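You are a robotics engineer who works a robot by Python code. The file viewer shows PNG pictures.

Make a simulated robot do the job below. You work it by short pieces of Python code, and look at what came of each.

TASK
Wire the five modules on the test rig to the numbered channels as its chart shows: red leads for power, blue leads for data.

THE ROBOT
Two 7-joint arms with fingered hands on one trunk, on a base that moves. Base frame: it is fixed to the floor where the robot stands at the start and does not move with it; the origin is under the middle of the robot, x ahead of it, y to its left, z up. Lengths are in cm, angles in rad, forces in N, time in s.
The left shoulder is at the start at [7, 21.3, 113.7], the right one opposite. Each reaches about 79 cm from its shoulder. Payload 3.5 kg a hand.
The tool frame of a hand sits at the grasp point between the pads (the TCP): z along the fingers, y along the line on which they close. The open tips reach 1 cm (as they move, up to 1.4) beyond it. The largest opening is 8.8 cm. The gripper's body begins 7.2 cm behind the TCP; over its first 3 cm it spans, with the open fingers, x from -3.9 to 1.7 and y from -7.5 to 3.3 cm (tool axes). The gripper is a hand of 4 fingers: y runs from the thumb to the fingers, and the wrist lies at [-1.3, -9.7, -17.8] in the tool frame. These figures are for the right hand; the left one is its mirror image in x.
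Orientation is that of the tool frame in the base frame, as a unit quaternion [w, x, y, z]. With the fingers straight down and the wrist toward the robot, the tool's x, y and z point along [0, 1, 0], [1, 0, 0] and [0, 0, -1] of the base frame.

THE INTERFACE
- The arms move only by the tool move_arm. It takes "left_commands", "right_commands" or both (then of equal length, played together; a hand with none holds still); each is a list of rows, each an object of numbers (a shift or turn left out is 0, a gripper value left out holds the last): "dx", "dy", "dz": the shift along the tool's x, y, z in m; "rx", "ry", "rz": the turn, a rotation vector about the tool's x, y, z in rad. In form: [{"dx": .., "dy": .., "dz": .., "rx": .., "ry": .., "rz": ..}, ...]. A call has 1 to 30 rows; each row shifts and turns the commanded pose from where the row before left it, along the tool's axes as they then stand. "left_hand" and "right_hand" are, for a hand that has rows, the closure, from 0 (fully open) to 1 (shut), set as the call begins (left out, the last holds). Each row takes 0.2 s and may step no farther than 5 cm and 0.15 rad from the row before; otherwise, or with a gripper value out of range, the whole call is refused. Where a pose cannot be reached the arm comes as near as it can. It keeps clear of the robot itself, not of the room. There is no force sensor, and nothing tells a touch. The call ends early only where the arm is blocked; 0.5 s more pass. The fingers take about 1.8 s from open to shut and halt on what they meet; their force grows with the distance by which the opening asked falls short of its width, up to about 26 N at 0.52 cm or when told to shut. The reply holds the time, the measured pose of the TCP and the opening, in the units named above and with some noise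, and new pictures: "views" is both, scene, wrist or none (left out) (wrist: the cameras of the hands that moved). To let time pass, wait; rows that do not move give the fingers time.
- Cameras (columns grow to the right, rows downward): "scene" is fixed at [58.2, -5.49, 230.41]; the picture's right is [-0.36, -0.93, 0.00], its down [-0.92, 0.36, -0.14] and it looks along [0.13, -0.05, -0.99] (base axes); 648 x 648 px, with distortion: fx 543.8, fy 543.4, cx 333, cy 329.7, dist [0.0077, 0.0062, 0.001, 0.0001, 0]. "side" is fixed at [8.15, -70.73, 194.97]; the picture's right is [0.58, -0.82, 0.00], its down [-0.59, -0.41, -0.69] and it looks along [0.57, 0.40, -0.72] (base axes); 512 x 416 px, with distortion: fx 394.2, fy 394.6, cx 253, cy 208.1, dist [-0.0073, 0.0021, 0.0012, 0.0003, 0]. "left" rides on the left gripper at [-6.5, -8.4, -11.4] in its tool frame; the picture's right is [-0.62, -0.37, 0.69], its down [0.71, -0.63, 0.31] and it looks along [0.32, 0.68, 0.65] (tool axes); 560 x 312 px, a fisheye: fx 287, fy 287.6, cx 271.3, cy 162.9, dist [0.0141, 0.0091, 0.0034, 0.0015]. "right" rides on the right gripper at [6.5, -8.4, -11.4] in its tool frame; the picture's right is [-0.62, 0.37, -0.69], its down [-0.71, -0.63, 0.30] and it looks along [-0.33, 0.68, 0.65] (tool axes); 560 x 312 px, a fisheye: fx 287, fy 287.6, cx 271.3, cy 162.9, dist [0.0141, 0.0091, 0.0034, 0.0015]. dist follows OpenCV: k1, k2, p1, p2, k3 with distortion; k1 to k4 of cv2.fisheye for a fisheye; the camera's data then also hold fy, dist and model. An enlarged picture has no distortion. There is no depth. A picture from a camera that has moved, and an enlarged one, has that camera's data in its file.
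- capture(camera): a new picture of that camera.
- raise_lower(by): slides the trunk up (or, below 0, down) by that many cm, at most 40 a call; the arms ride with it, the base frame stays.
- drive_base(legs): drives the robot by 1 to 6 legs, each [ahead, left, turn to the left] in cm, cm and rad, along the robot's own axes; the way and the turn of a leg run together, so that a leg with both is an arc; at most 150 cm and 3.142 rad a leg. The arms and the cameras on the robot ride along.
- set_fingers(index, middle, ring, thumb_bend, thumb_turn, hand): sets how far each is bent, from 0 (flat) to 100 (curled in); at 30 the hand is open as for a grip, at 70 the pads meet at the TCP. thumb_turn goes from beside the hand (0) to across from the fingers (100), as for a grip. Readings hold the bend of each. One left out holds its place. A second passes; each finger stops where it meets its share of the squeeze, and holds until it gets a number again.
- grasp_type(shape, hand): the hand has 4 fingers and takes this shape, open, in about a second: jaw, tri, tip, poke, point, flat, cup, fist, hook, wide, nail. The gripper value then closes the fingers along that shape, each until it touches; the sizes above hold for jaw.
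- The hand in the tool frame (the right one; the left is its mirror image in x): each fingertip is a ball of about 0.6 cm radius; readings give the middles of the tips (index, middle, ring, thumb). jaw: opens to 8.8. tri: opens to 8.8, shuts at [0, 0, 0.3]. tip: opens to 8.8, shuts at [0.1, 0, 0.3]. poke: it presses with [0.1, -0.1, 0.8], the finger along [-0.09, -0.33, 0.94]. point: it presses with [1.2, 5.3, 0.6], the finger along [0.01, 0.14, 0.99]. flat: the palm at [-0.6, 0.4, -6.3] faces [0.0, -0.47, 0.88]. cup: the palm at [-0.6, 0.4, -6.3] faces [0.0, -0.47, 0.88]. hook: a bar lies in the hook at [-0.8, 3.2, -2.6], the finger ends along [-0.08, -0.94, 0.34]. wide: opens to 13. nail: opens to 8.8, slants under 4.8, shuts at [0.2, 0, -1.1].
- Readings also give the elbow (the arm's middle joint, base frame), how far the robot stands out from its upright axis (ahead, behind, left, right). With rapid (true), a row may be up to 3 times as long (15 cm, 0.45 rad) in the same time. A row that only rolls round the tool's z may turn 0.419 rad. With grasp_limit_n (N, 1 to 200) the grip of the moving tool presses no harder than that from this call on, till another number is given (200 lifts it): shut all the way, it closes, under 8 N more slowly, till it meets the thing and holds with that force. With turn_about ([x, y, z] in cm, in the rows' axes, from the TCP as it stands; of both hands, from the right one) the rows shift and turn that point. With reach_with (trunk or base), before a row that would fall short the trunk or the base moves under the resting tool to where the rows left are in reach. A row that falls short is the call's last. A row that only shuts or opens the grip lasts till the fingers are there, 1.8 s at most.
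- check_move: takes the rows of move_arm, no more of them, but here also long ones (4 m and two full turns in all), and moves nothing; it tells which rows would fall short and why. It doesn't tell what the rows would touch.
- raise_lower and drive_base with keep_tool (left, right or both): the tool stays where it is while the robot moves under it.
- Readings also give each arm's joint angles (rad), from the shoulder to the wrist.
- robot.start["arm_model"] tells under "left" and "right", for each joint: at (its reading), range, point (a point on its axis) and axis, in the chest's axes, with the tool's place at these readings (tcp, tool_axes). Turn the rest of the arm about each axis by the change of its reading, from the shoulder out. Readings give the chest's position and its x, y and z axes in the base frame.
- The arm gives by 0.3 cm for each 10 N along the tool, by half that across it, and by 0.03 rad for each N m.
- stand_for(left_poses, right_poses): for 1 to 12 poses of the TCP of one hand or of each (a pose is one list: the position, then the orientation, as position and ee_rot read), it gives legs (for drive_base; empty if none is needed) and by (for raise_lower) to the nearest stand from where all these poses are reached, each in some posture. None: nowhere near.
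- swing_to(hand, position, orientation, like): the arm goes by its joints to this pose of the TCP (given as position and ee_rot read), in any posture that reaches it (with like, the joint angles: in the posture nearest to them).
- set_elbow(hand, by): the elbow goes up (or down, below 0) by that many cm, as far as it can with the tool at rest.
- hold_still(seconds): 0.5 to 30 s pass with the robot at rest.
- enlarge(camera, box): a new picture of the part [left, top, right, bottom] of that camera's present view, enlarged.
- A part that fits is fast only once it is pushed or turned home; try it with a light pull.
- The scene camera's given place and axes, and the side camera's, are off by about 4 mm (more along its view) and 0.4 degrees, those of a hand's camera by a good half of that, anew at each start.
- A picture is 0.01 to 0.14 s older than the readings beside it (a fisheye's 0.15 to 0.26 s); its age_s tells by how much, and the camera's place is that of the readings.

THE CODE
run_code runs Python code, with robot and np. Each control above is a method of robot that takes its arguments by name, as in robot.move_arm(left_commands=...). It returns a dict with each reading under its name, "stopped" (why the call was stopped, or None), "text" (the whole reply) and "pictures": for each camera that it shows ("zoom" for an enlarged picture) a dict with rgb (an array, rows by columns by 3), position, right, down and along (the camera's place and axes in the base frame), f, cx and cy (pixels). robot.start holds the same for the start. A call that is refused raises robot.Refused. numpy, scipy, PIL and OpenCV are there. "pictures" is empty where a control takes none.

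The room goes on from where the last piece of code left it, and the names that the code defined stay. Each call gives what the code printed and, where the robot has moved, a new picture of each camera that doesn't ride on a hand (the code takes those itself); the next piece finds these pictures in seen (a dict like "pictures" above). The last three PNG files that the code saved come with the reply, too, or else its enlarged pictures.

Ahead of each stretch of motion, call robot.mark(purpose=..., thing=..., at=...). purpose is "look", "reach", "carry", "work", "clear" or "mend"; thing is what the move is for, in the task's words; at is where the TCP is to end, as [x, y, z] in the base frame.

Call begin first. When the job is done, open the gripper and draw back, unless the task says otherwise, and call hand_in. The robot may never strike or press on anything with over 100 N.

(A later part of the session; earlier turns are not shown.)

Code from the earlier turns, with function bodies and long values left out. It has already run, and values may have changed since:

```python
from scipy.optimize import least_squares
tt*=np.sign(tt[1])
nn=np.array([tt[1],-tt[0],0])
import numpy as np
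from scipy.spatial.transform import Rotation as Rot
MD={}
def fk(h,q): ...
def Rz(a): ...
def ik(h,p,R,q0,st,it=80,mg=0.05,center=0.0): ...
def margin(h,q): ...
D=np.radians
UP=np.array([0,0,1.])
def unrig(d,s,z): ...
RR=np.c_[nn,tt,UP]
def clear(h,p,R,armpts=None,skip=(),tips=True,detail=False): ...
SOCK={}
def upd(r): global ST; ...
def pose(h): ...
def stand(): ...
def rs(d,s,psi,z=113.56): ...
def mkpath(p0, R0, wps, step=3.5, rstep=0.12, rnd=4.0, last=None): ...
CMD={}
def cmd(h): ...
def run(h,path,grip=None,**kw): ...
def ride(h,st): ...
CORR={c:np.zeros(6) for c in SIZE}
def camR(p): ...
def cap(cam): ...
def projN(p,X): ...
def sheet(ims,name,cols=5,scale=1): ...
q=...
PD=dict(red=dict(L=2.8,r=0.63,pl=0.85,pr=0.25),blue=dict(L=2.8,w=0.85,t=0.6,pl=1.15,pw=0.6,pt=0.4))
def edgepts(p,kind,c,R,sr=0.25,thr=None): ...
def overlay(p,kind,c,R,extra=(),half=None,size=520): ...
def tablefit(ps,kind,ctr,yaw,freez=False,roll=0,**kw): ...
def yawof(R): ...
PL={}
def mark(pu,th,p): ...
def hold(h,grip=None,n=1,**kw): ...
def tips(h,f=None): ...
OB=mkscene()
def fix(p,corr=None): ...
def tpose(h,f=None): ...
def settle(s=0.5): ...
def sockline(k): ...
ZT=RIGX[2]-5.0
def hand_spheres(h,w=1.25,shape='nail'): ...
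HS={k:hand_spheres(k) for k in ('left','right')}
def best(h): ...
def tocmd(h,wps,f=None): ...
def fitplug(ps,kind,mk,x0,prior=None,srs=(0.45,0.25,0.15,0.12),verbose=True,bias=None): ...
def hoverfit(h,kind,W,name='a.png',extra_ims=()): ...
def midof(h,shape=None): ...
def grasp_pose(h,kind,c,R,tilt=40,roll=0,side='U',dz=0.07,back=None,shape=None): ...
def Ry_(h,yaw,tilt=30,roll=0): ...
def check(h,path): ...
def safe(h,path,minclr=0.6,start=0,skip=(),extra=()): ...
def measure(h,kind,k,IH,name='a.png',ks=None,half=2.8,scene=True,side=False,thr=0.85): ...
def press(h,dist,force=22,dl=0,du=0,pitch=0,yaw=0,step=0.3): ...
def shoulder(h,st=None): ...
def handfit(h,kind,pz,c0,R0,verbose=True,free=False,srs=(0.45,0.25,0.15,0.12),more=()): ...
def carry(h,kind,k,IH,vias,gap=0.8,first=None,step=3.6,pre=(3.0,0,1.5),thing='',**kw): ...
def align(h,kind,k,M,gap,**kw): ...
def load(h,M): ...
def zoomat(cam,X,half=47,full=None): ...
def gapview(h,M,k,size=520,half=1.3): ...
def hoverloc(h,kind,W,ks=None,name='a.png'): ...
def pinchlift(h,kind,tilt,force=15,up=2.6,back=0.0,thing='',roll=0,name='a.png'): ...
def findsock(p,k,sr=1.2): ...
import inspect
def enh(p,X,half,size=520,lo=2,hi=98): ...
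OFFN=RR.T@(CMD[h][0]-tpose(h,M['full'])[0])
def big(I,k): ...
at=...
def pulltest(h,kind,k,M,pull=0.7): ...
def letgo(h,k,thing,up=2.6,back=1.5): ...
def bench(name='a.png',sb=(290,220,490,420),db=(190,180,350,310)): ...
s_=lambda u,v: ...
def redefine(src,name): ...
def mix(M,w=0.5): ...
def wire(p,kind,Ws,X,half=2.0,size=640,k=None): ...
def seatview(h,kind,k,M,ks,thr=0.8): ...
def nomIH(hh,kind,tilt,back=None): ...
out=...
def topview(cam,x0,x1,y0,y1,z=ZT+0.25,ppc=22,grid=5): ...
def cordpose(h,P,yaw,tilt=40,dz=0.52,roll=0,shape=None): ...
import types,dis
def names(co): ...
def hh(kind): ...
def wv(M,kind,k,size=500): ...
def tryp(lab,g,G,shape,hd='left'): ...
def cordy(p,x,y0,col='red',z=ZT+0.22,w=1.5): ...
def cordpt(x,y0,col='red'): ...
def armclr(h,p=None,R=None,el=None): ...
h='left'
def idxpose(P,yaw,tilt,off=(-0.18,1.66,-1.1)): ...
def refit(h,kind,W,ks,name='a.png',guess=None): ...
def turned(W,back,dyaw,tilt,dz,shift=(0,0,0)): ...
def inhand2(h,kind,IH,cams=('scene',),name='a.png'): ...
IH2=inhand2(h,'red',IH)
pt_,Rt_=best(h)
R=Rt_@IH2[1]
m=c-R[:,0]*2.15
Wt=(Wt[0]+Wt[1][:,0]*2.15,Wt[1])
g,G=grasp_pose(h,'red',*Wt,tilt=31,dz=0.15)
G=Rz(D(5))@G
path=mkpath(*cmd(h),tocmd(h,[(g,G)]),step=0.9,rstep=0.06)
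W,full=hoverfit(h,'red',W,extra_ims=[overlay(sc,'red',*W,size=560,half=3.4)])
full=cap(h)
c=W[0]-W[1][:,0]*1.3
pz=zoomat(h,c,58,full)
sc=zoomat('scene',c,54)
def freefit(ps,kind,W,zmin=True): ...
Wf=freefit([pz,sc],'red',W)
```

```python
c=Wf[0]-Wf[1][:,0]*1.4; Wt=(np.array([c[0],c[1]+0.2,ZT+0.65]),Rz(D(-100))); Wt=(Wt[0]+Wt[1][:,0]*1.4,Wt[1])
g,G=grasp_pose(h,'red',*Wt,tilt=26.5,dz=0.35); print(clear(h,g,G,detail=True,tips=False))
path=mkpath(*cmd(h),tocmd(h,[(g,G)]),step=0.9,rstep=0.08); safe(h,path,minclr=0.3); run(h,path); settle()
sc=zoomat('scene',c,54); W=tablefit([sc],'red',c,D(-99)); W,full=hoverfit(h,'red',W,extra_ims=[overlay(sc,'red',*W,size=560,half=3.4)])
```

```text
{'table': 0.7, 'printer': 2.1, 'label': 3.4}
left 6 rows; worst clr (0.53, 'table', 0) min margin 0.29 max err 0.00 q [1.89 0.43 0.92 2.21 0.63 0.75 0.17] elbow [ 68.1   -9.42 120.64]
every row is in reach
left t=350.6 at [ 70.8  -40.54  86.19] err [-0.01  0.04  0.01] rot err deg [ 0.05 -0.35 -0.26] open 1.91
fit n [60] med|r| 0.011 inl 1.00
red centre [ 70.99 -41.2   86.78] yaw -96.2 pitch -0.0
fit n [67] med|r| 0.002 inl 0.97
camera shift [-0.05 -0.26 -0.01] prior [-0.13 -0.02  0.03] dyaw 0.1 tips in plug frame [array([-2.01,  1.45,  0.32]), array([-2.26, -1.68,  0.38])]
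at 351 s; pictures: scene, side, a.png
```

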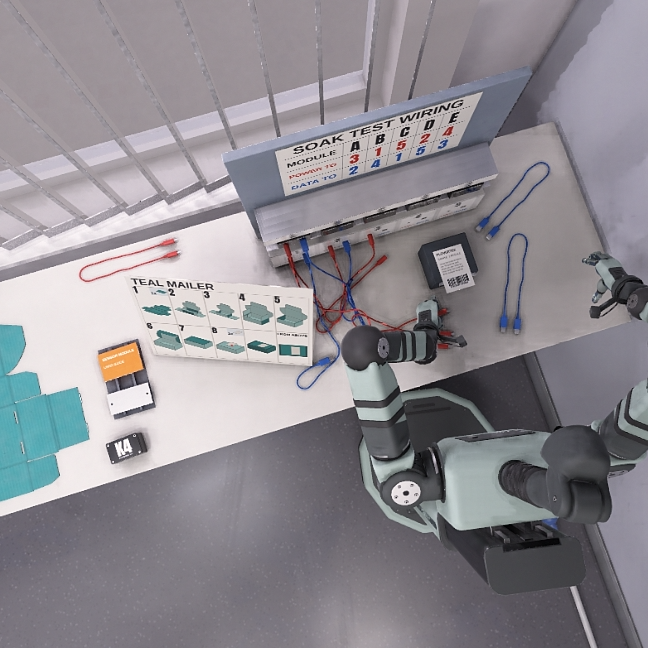

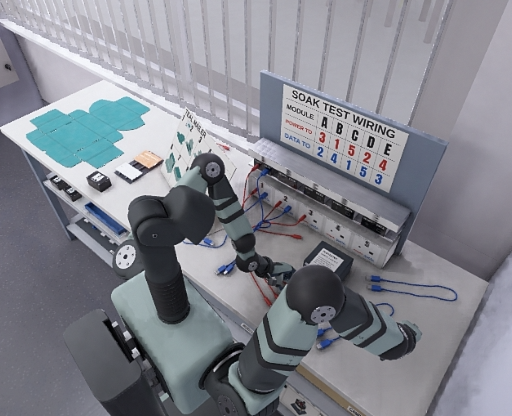

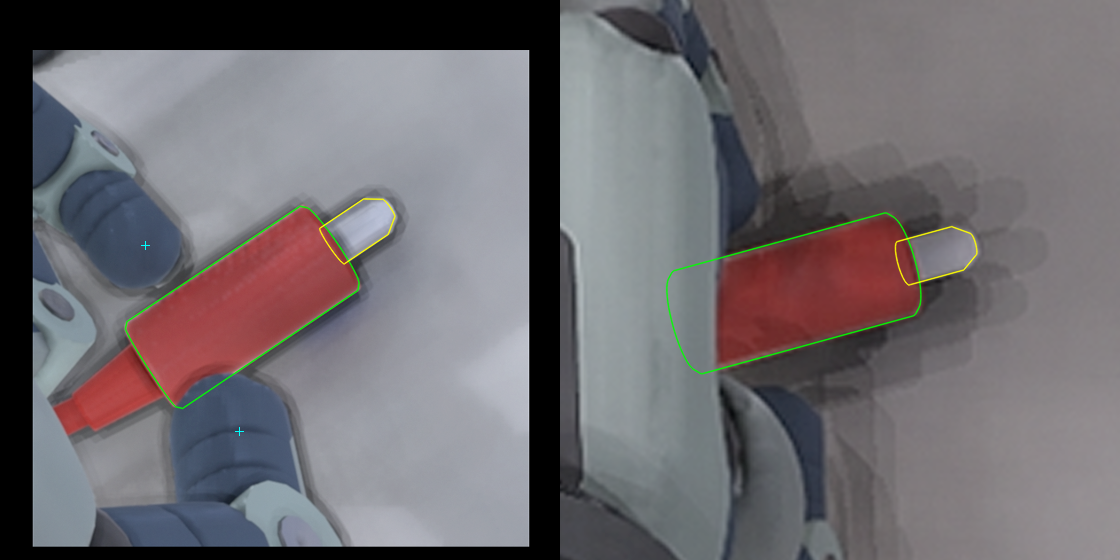

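```python
n2=turned(W,2.1,-1.5,27.5,-0.05); print(clear(h,*n2,detail=True,tips=False))
path=mkpath(*cmd(h),tocmd(h,[n2],full),step=0.4,rstep=0.06); run(h,path)
IH=pinchlift(h,'red',27.5,force=15,up=2.8,thing='red lead from channel 1, free plug')
```

```text
{'table': 0.3, 'printer': 2.1, 'label': 3.5}
left t=351.7 at [ 71.07 -40.68  85.55] err [ 0.23  0.03 -0.16] rot err deg [-0.03 -0.38 -0.33] open 1.91
open 0.83 tips [-0.31, 0.91, -0.91] [-0.18, -1.32, -1.23] None
left t=354.6 at [ 70.92 -40.69  88.43] err [ 0.08  0.02 -0.08] rot err deg [-0.03 -0.38 -0.33] open 0.73
fit n [60] med|r| 0.002 inl 1.00
in hand: pinch at [-2.05  0.02 -0.09] tilt 24.9 yaw -3.0 roll 0.1 bias -0.007
at 355 s; pictures: scene, side, a.png
```

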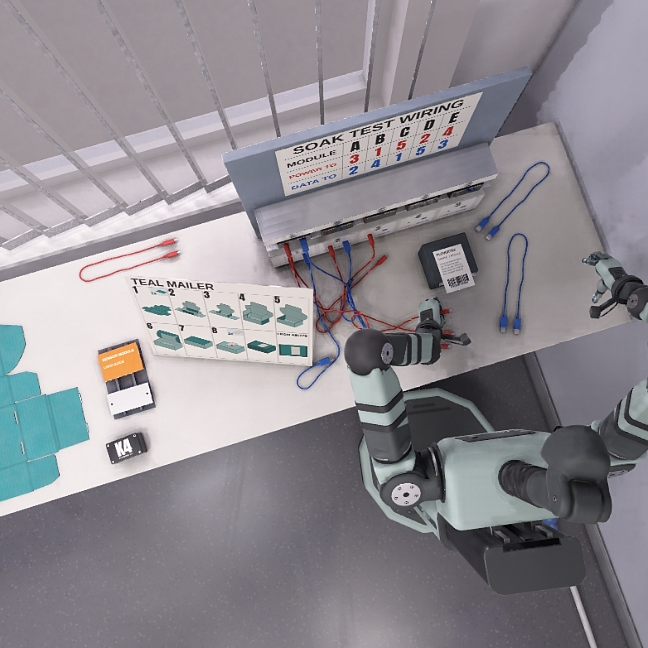

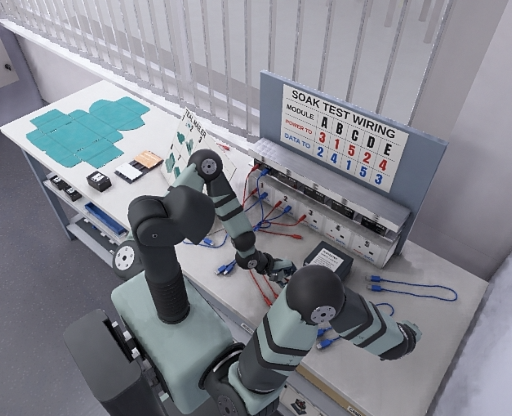

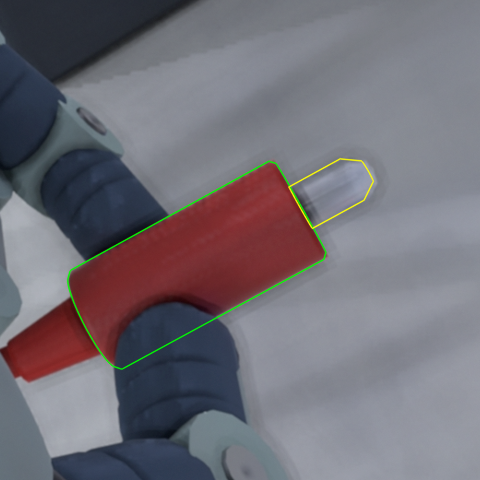

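```python
carry(h,'red','Bp',IH,[(np.array([75,-35,95.]),Ry_(h,-72,25,0)),(np.array([84,-25,102.0]),Ry_(h,-28,25,0))],gap=1.4,pre=(2.4,-0.5,0.8),thing='red lead to module B power',step=3.2,pitch=1)
M=measure(h,'red','Bp',IH,ks=['Bp','Bd','Cp'],thr=0.72)
```

```text
seated clr {'rigtop': 1.8, 'mod0': 2.3, 'mod1': 1.3, 'mod2': 5.3, 'plugAd': 2.0}
plan: len 50 min clr-need 0.9 wrist dist 30.5..46.4
[array([ 77.05, -35.27,  91.98]), array([ 86.37, -25.04,  98.56])]
left 17 rows; worst clr (2.05, 'printer', 0) min margin 0.26 max err 0.00 q [ 2.24 -0.14  0.2   1.25  1.07 -0.59  1.35] elbow [ 62.25 -23.27 129.42]
every row is in reach
left t=359.0 at [ 93.7  -19.5  101.76] err [ 0.07 -0.17  0.27] rot err deg [ 0.35 -0.37 -0.33] open 0.64
sockets used ['Bd'] 72 shift [0.03 0.02 0.01]
wrist tip vs Bp : depth -1.19 left -0.19 up -0.04 | yaw 0.6 pitch -4.1 roll 0.3 | face gap 2.07
fit n [58, 39] med|r| 0.010 inl 0.91
in hand: pinch at [-2.14  0.05 -0.11] tilt 22.0 yaw -6.7 roll 0.4 bias -0.013
both  tip vs Bp : depth -1.19 left -0.44 up 0.32 | yaw -3.8 pitch 1.9 roll 0.2 | face gap 2.07
at 360 s; pictures: scene, side, a.png
```

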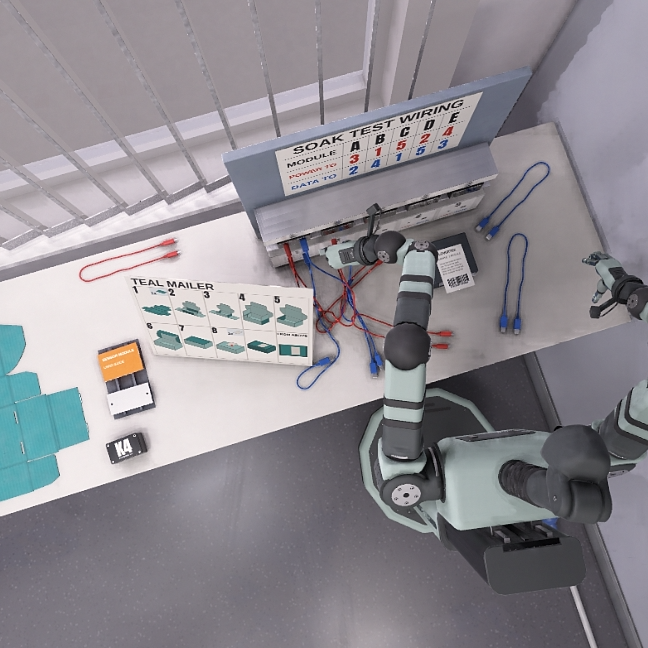

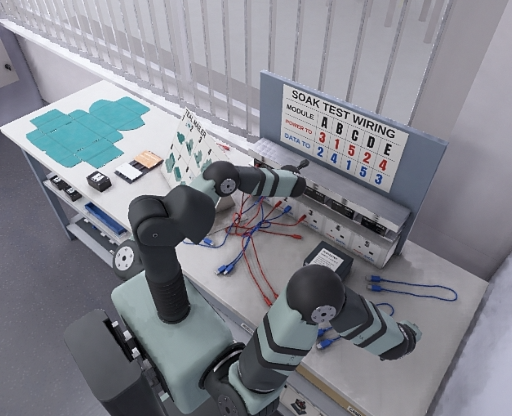

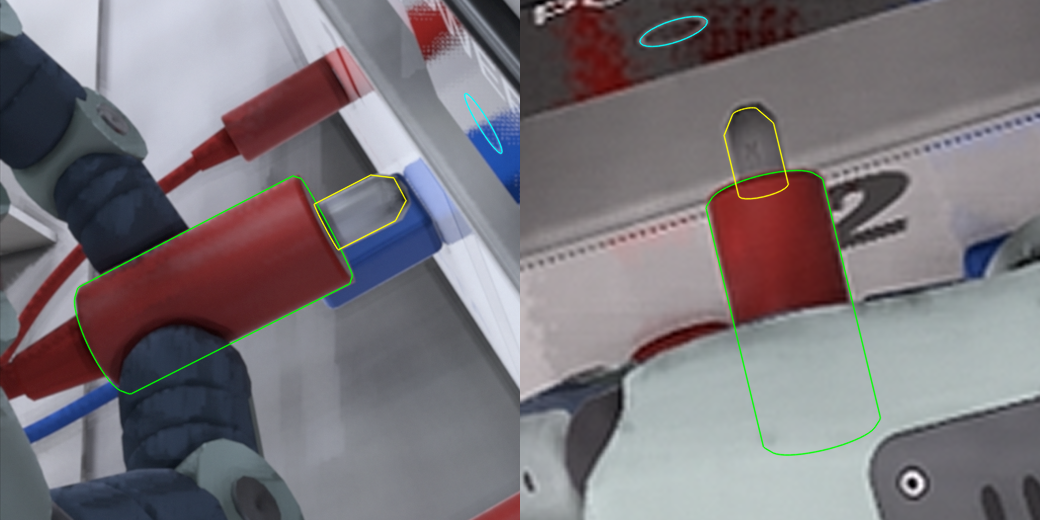

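```python
def loc2(h,full,plugs=(),socks=(),thr=0.75,name=None):
    full.pop('dx',None); Z=[]; S=[]
    for k in plugs:
        kind='red' if k[1]=='p' else 'blue'; Z.append((k,kind,zoomat(h,SOCK[k]-nn*1.3,45,full),SOCK[k]-nn*0.02,RR))
    for k in socks:
        p=zoomat(h,SOCK[k],70,full); X_,sc,uv,J=findsock(p,k)
        if sc>thr: S.append((k,p,np.array(uv)))
    x=np.zeros(6); cam=CORR[h]
    for sr in(0.4,0.22,0.14,0.12):
        E=[]
        for k,kind,p,c,R in Z:
            p['dx']=x.copy(); L=[e for e in edgepts(p,kind,c,R,sr) if e[0][0]<-0.05]
            if len(L)>8: E.append((k,p,c+np.array([e[0] for e in L])@R.T,np.array([e[1] for e in L]),np.array([e[2] for e in L]),L[0][3]))
        def res(x,raw=False):
            out=[]
            for k,p,V,U,N,ppc in E:
                r=((projN(fix(p,cam+x),V)-U)*N).sum(1)/ppc
                if raw: out.append((k,len(r),round(float(np.median(np.abs(r))),3))); continue
                r=r/0.04; cs=max(1,sr/0.12); out.append(np.sign(r)*cs*np.sqrt(np.log1p((r/cs)**2))*np.sqrt(3/max(len(r),12)))
            for k,p,uv in S:
                q=fix(p,cam+x); r=(projN(q,SOCK[k])-uv)/q['f']*((SOCK[k]-q['position'])@q['along'])
                out.append((k,np.round(r,3)) if raw else r/0.03)
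            return out if raw else np.concatenate(out+[x[:3]/0.15,x[3:]/0.005])
        x=least_squares(res,x).x
    full['dx']=x; print('loc2',res(x,True),'shift',RR.T@camR(full)@x[:3],'rot',np.degrees(x[3:]))
    if name:
        for z in Z: z[2]['dx']=x
        sheet([overlay(p,kind,c,R,size=300,half=2.4) for k,kind,p,c,R in Z],name,5)
    return full
def measure2(h,kind,k,IH,plugs=(),socks=(),thr=0.75,name='a.png',side=False,lname=None,half=2.8):
    full=loc2(h,cap(h),plugs,socks,thr,lname); pt,Rt=tpose(h,full); c=pt+Rt@IH[0]; R=Rt@IH[1]
    pz=zoomat(h,c-R[:,0]*0.6,58,full); pz['dx']=full['dx']
    def rep(W,lab):
        c,R=W; tip=c+R[:,0]*PD[kind]['pl']; e=RR.T@(tip-SOCK[k]); a=RR.T@R
        print(lab,'tip vs',k,': depth %.2f left %.2f up %.2f'%tuple(e),'| yaw %.1f pitch %.1f roll %.1f'%(np.degrees(np.arcsin(a[1,0])),np.degrees(np.arcsin(a[2,0])),np.degrees(np.arcsin(a[2,1]))),'| face gap %.2f'%(-nn@(c-SOCK[k]))); return e
    IH2,W=handfit(h,kind,pz,*IH,verbose=False); e=rep(W,'wrist'); out=dict(IH=IH2,W=W,full=full,pz=pz,e=e)
    for cam in ['scene']+['side']*side: out[cam]=zoomat(cam,SOCK[k],54 if cam=='scene' else 43)
    more=[out[c] for c in('scene','side') if c in out]
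    out['IHb'],out['Wb']=handfit(h,kind,pz,*IH2,more=more,srs=(0.3,0.2,0.15,0.12)); out['eb']=rep(out['Wb'],'both ')
    if name: sheet([overlay(p,kind,*out['Wb'],extra=[sockline(k)],size=500,half=half) for p in [pz]+more],name,3)
    return out
M=measure2(h,'red','Bp',M['IHb'],plugs=['1p','2p','2d','Ad'],socks=['Bd','Bp'],lname='b.png')
sheet([big(M['full']['rgb'],1.6)],'c.png',1)
```

```text
loc2 [('1p', 60, 0.017), ('2p', 60, 0.025), ('2d', 65, 0.009), ('Ad', 63, 0.009)] shift [0.01 0.03 0.02] rot [ 0.04 -0.07  0.05]
wrist tip vs Bp : depth -1.22 left -0.45 up 0.37 | yaw -4.8 pitch 3.3 roll 0.3 | face gap 2.10
fit n [58, 40] med|r| 0.007 inl 0.90
in hand: pinch at [-2.15  0.08 -0.15] tilt 23.1 yaw -6.1 roll 0.3 bias -0.014
both  tip vs Bp : depth -1.21 left -0.42 up 0.33 | yaw -3.2 pitch 0.8 roll 0.3 | face gap 2.09
at 360 s; pictures: b.png, a.png, c.png
```

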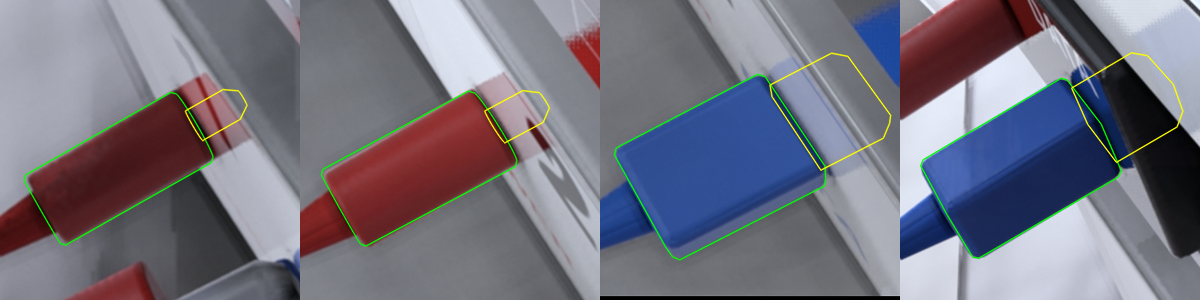

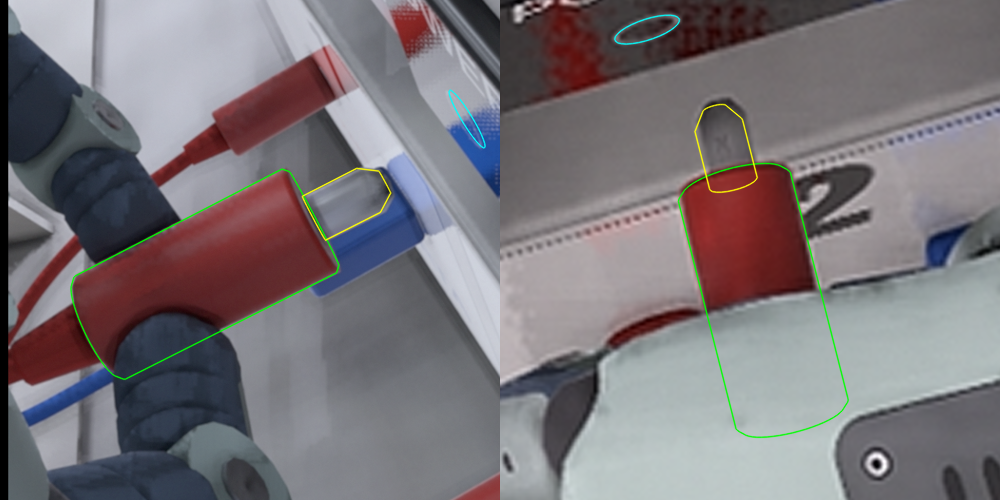

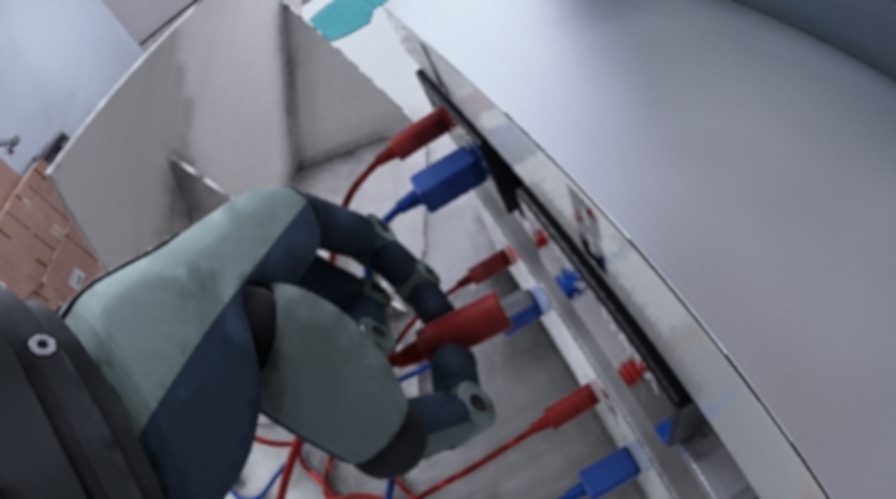

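```python
align(h,'red','Bp',M,0.22,pitch=-1,yaw=-0.5)
M=measure2(h,'red','Bp',M['IHb'],plugs=['1p','2p','2d','Ad'])
```

```text
seated clr {'rigtop': 1.8, 'mod0': 2.5, 'mod1': 1.3, 'mod2': 5.3, 'plugAd': 1.9}
left t=360.5 at [ 94.68 -19.25 101.19] err [ 0.05 -0.13  0.04] rot err deg [-0.18 -0.26 -0.18] open 0.64
loc2 [('1p', 59, 0.017), ('2p', 59, 0.024), ('2d', 52, 0.007), ('Ad', 62, 0.008)] shift [-0.02 -0.04 -0.01] rot [-0.1  -0.03  0.05]
wrist tip vs Bp : depth -0.32 left 0.12 up -0.11 | yaw 0.1 pitch 2.4 roll -0.9 | face gap 1.20
fit n [57, 41] med|r| 0.009 inl 0.92
in hand: pinch at [-2.16  0.08 -0.19] tilt 22.8 yaw -5.0 roll 0.3 bias -0.016
both  tip vs Bp : depth -0.30 left 0.08 up -0.06 | yaw 0.8 pitch 1.1 roll -0.9 | face gap 1.18
at 361 s; pictures: scene, side, a.png
```

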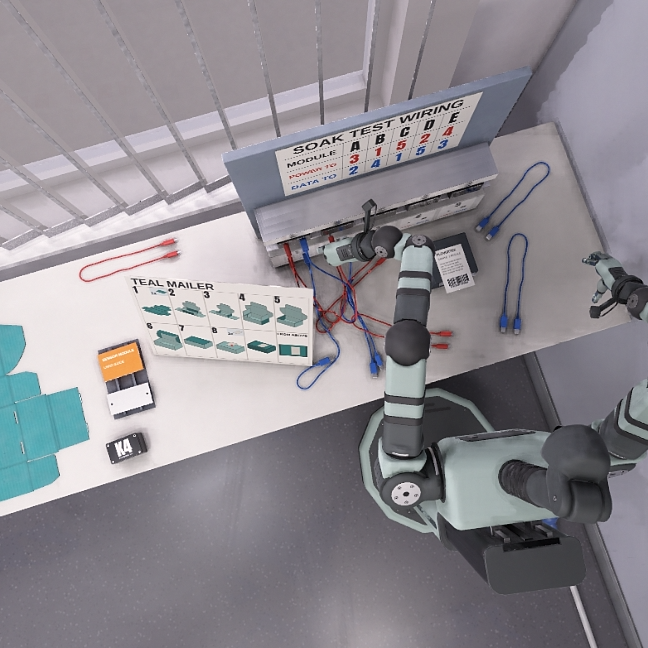

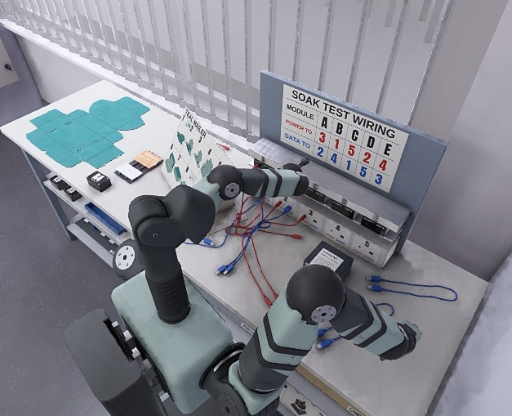

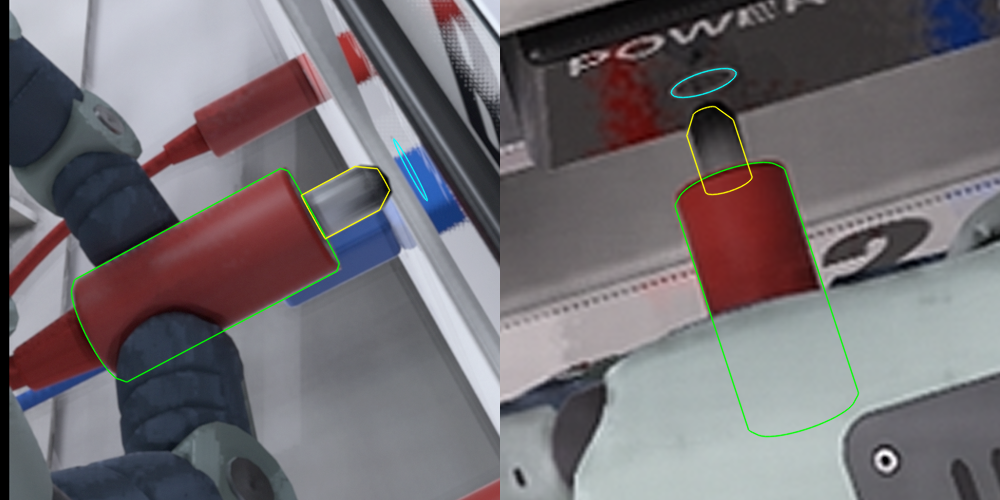

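```python
def pushin(h,kind,k,M,depth=0.42,dl=0.0,du=0.0,**kw):
    global OFFN
    OFFN=RR.T@(CMD[h][0]-tpose(h,M['full'])[0]); e=M['eb']; p0,R0=cmd(h); a=p0-tt*e[1]-UP*e[2]+nn*max(0,-e[0]-0.15)
    mark('work','plug into '+k,p0+nn*(PD[kind]['pl']-e[0]))
    run(h,mkpath(p0,R0,[(a,R0)],step=0.3)+mkpath(a,R0,[(a+nn*(min(0.15,-e[0])+depth)+tt*dl+UP*du,R0)],step=0.3)); settle()
    M=measure2(h,kind,k,M['IHb'],**kw); load(h,M); return M
def seatview(h,kind,k,M,**kw):
    M=measure2(h,kind,k,M['IHb'],name=None,**kw); load(h,M); print(clear(h,*tpose(h,M['full']),detail=True))
    sheet([overlay(M['pz'],kind,*M['Wb'],size=480,half=2.8),enh(M['scene'],SOCK[k],1.8,480)[0],gapview(h,M,k,480)],'a.png',3); return M
LK=dict(plugs=['1p','2p','2d','Ad'])
M=pushin(h,'red','Bp',M,0.42,dl=-0.03,du=0.02,**LK)
```

```text
left t=362.0 at [ 95.29 -19.43 101.24] err [-0.05 -0.14  0.01] rot err deg [-0.29 -0.4  -0.21] open 0.69
loc2 [('1p', 59, 0.016), ('2p', 59, 0.025), ('2d', 44, 0.009), ('Ad', 62, 0.011)] shift [-0.   -0.03 -0.03] rot [-0.09 -0.01  0.05]
wrist tip vs Bp : depth 0.19 left 0.10 up -0.08 | yaw 2.1 pitch 1.9 roll -0.9 | face gap 0.69
fit n [57, 37] med|r| 0.009 inl 1.00
in hand: pinch at [-2.06  0.06 -0.15] tilt 20.7 yaw -4.4 roll 0.5 bias -0.011
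both  tip vs Bp : depth 0.22 left -0.00 up 0.07 | yaw 1.1 pitch 3.2 roll -0.9 | face gap 0.65
load [0.08 0.03 0.02]
at 363 s; pictures: scene, side, a.png
```

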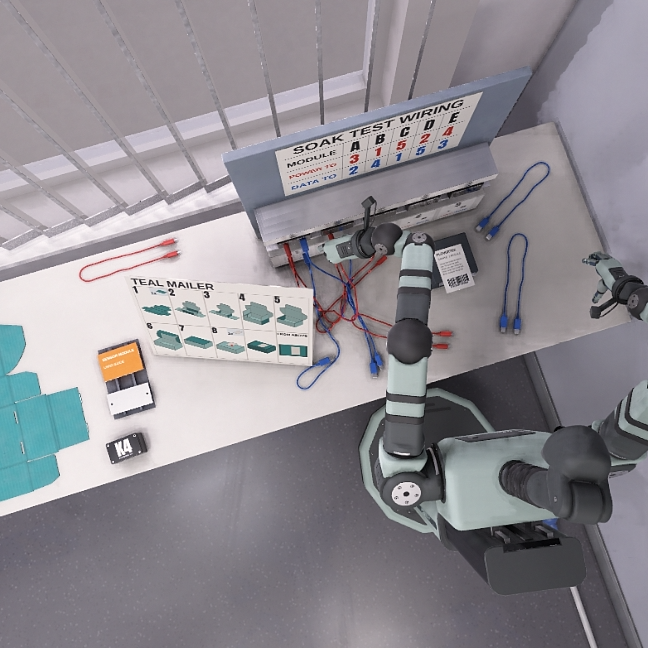

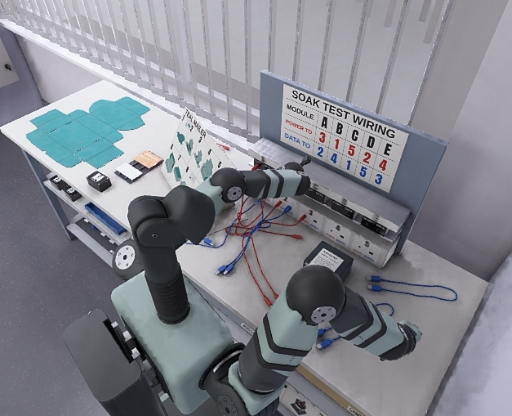

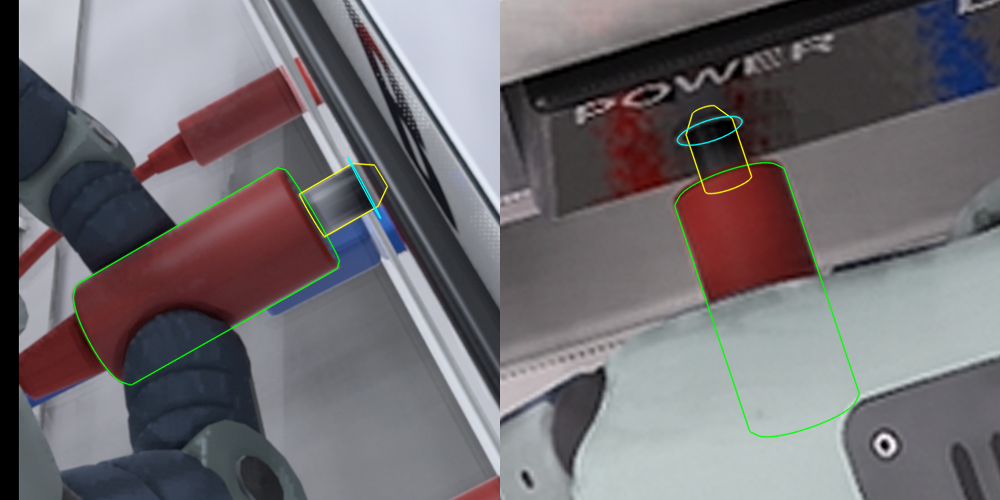

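```python
press(h,0.65+0.62,dl=-0.18,du=0.17,force=22)
M=seatview(h,'red','Bp',M,**LK)
```

```text
left t=364.3 at [ 96.33 -19.47 101.45] err [-0.26  0.1   0.05] rot err deg [-0.09 -0.26 -0.05] open 0.69
loc2 [('1p', 44, 0.017), ('2p', 44, 0.027), ('2d', 25, 0.013), ('Ad', 58, 0.009)] shift [-0.02  0.04  0.02] rot [-0.01 -0.1   0.03]
wrist tip vs Bp : depth 0.85 left -0.01 up 0.07 | yaw -0.7 pitch 2.8 roll -0.6 | face gap 0.02
fit n [59, 12] med|r| 0.006 inl 0.99
in hand: pinch at [-1.76 -0.04 -0.05] tilt 20.9 yaw -6.8 roll 0.5 bias -0.009
both  tip vs Bp : depth 0.86 left -0.02 up 0.08 | yaw -0.9 pitch 2.9 roll -0.6 | face gap 0.02
load [ 0.43 -0.13  0.04]
{'rigtop': 1.4, 'mod0': 2.2, 'mod1': 0.9, 'mod2': 5.0, 'plugAd': 2.0}
at 365 s; pictures: scene, side, a.png
```

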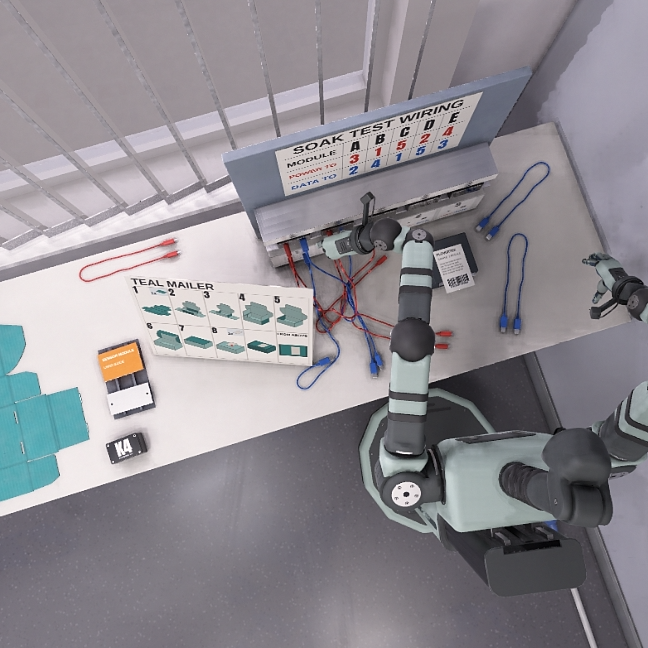

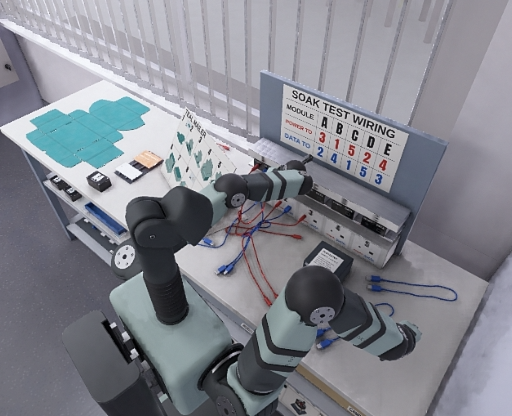

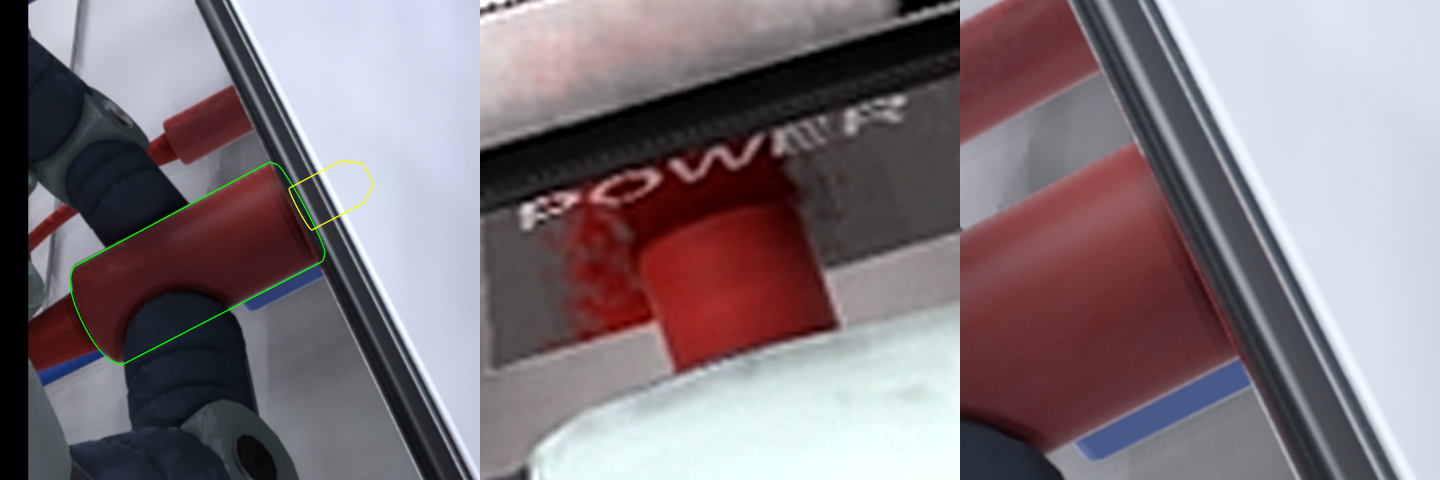

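```python
pulltest(h,'red','Bp',M,pull=0.8)
```

```text
left t=366.5 at [ 95.66 -19.52 101.34] err [ 0.28 -0.15 -0.04] rot err deg [-0.24 -0.4  -0.43] open 0.74
hand moved [-0.61  0.01  0.04]
at 367 s; pictures: scene, side, a.png
```

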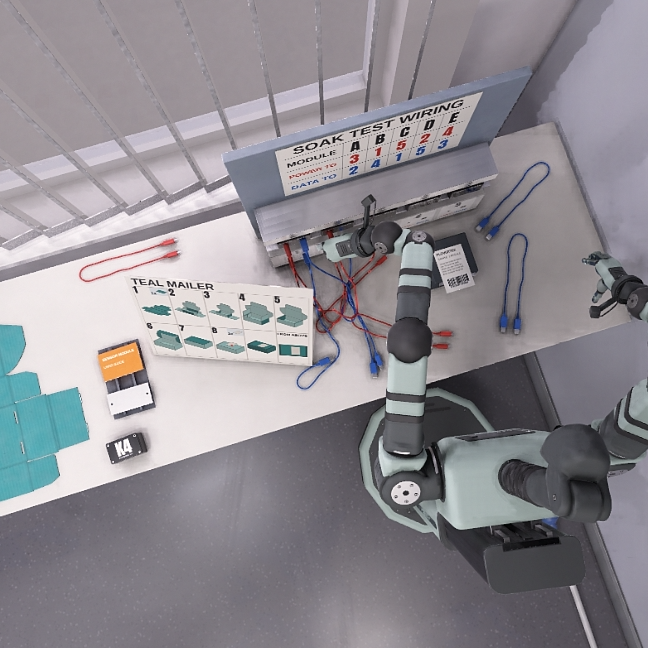

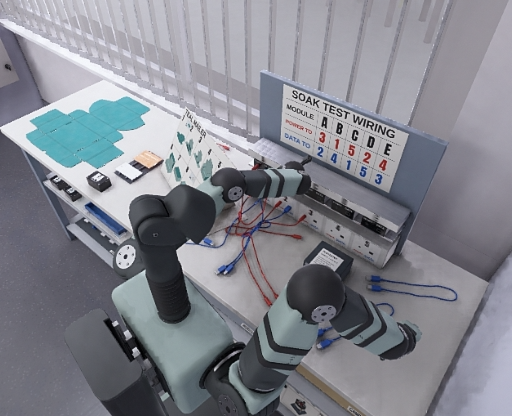

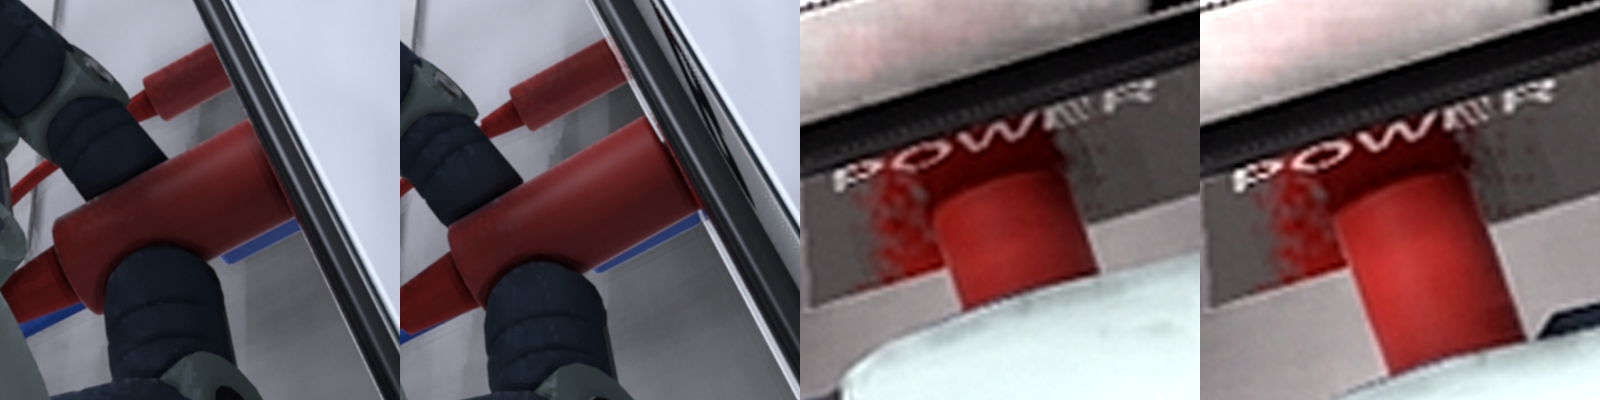

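```python
letgo(h,'Bp','red lead B to 1',up=2.8,back=1.5)
print(OB['printer'],OB['label'])
Pm=unrig(6.45,-39.65,91.3) if len(inspect.signature(unrig).parameters)==3 else unrig([6.45,-39.65,91.3]); print(Pm)
for hd,shape,yaws in(('left','nail',(-135,-155,-175,-185)),('right','tip',(130,150,175))):
    HS[hd]=hand_spheres(hd,0.1,shape)
    for yaw in yaws:
        for tilt in(-10,0,10):
            G=Ry_(hd,yaw,tilt,0); g=Pm-G@midof(hd,shape); c=clear(hd,g,G,detail=True,tips=False); print(hd,yaw,tilt,{k:v for k,v in c.items() if v<3},check(hd,[(g,G)])[:110])
    HS[hd]=hand_spheres(hd,1.4,ST[hd+'_shape'])
```

```text
open 2.0 tips [-0.16, 1.63, -1.15] [-0.2, -1.63, -1.25] None
left t=369.3 at [ 94.02 -19.29 104.2 ] err [ 0.14 -0.04  0.02] rot err deg [-0.26 -0.4  -0.32] open 2.01
('b', array([ 82.51, -47.37,  89.81]), array([[ 1.  ,  0.08,  0.  ],
       [-0.08,  1.  ,  0.  ],
       [ 0.  ,  0.  ,  1.  ]]), array([5.75, 5.95, 3.69])) ('b', array([ 79.71, -47.2 ,  93.4 ]), array([[ 1.  ,  0.08,  0.  ],
       [-0.08,  1.  ,  0.  ],
       [ 0.  ,  0.  ,  1.  ]]), array([5.85, 3.9 , 0.4 ]))
[ 89.09 -47.89  91.3 ]
left -135 -10 {'rig': 2.7, 'printer': -1.7, 'label': -0.0} every row is in reach
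left -135 0 {'rig': 2.1, 'printer': -1.6, 'label': 0.3} every row is in reach
left -135 10 {'rig': 1.6, 'printer': -1.6, 'label': 0.6} every row is in reach
left -155 -10 {'rig': 2.7, 'printer': -1.4, 'label': 0.4} every row is in reach
left -155 0 {'rig': 1.9, 'printer': -1.2, 'label': 0.9} every row is in reach
left -155 10 {'rig': 1.2, 'printer': -1.0, 'label': 1.4, 'mod3': 2.6} every row is in reach
left -175 -10 {'printer': -1.0, 'label': 1.1} every row is in reach
left -175 0 {'rig': 2.2, 'printer': -0.6, 'label': 1.8, 'rigtop': 2.9, 'mod3': 2.4} every row is in reach
left -175 10 {'rig': 1.2, 'printer': -0.2, 'label': 2.4, 'rigtop': 1.2, 'mod2': 1.6, 'mod3': 0.7} every row is in reach
left -185 -10 {'printer': -0.5, 'label': 1.5} left hand would fall short: row 1 (row 1: joint 7 at its end (1 is at the shoulder); short by 21.9 cm and 2.05
left -185 0 {'rig': 2.4, 'printer': -0.1, 'label': 2.3, 'rigtop': 2.0, 'mod3': 1.5} left hand would fall short: row 1 (row 1: the arm is stretched; short by 23.1 cm and 2.182 rad; another postur
left -185 10 {'rig': 1.4, 'printer': 0.2, 'label': 2.9, 'rigtop': -0.6, 'mod2': 0.7, 'mod3': -0.6} left hand would fall short: row 1 (row 1: the arm is stretched; short by 24.1 cm and 2.269 rad; no clear postu
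right 130 -10 {'rig': 2.9, 'printer': -0.8, 'label': 0.9} every row is in reach
right 130 0 {'rig': 2.3, 'printer': -0.7, 'label': 1.3} every row is in reach
right 130 10 {'rig': 1.5, 'printer': -0.7, 'label': 1.7, 'rigtop': 2.9, 'mod4': 2.9} every row is in reach
right 150 -10 {'printer': -0.8, 'label': 1.2} every row is in reach
right 150 0 {'rig': 2.2, 'printer': -0.7, 'label': 1.7} every row is in reach
right 150 10 {'rig': 1.3, 'printer': -0.4, 'label': 2.2, 'rigtop': 2.4, 'mod3': 2.8, 'mod4': 2.1} every row is in reach
right 175 -10 {'printer': -0.6, 'label': 1.9} every row is in reach
right 175 0 {'rig': 2.8, 'printer': -0.2, 'label': 2.5, 'rigtop': 2.2, 'mod3': 2.7, 'mod4': 1.7} right hand would fall short: row 1 (row 1: the arm is stretched; short by 1.6 cm and 0.07 rad; no clear postur
right 175 10 {'rig': 1.6, 'printer': 0.2, 'label': 2.9, 'rigtop': -0.3, 'mod3': 1.8, 'mod4': -0.2} right hand would fall short: row 1 (row 1: the arm would meet the robot's body; short by 4.5 cm and 0.192 rad;
at 370 s; pictures: scene, side
```

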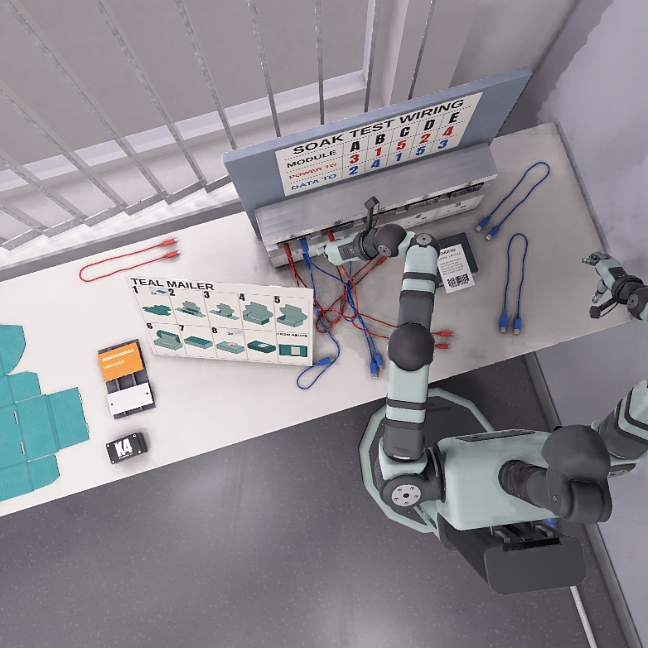

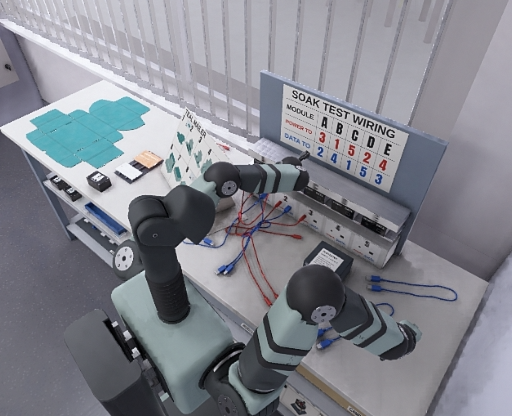

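```python
SC=cap('scene')
for k,uv in(('r5n',(171,254)),('r5f',(168,241))):
    c=at(SC,uv); p=zoomat('scene',c,54); PL[k]=tablefit([p],'red',c,D(-97))
sheet([overlay(p,'red',*PL['r5n'],size=400,half=5),topview('scene',60,125,-15,62,ppc=9)],'a.png',2)
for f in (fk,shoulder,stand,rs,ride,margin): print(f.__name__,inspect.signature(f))
g5,G5=grasp_pose('left','red',*PL['r5n'],tilt=27.5,dz=-0.05); print(clear('left',g5,G5,detail=True,tips=False)); print(stand(),rs(68,60,-70),list(OB))
q=np.array(ST['left_joint angles']); out=fk('left',q,stand()); print(type(out),len(out),[np.shape(o) for o in out]); print(ST['left_elbow'],out)
```

```text
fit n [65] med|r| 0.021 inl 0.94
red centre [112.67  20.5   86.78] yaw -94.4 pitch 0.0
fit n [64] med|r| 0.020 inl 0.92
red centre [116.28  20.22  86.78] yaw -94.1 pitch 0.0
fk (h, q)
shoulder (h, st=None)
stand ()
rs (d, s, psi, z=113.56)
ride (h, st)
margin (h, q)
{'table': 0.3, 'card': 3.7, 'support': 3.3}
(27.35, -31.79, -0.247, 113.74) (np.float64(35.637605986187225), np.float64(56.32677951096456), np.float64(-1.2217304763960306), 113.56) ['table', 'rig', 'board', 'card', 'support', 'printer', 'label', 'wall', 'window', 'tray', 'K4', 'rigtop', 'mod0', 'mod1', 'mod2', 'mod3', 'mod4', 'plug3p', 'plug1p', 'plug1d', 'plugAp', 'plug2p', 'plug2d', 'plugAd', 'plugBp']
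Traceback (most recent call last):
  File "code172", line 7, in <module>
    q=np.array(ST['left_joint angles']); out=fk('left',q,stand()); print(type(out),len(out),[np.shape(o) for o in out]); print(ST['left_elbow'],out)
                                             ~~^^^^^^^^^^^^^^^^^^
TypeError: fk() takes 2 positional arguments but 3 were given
at 370 s; pictures: a.png
```

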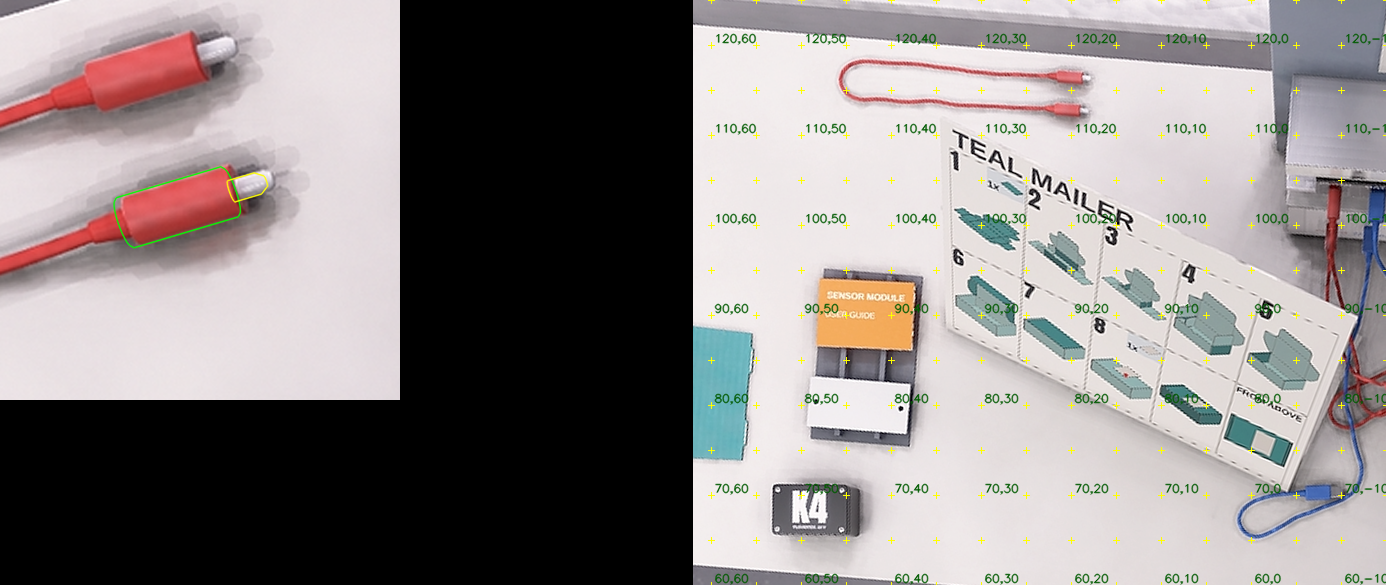

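```python
out=fk('left',q); print(type(out),len(out),[np.shape(o) for o in out])
r=ik('left',*best('left'),q,stand()); print(type(r),len(r)); print(r); print(ST['left_elbow']); print(MD['left'].keys() if isinstance(MD['left'],dict) else MD['left'])
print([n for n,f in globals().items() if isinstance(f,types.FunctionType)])
```

```text
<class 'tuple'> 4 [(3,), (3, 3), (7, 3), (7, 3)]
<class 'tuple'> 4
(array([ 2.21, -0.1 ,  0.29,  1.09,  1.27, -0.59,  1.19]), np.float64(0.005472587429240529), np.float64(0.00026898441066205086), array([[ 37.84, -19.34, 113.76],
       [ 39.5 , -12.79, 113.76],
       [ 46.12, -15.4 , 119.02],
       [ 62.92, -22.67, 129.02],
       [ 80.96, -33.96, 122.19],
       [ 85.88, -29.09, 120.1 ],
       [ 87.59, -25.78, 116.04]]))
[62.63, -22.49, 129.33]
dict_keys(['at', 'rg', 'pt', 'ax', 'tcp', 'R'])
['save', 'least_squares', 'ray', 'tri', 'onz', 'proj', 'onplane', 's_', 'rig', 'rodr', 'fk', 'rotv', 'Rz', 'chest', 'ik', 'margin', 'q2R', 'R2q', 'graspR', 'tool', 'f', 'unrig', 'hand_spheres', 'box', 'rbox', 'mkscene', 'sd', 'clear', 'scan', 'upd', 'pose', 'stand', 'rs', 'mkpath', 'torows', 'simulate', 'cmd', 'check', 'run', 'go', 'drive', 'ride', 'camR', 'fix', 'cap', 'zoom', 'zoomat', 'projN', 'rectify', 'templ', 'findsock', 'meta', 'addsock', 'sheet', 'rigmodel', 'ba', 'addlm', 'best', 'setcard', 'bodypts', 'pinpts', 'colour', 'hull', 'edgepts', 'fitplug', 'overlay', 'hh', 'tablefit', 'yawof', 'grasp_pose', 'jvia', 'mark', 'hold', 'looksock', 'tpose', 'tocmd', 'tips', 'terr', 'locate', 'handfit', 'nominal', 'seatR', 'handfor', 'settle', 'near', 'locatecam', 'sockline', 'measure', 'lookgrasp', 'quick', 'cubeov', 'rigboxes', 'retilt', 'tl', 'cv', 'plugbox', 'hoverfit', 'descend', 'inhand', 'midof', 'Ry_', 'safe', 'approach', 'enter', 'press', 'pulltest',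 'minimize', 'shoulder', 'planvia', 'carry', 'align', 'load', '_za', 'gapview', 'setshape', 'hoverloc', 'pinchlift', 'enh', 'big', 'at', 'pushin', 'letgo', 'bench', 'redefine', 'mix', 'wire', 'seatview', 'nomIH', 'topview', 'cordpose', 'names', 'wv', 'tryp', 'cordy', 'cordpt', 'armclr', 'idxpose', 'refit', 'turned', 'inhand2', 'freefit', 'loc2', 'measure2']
at 370 s; pictures: none, as the robot has not moved
```

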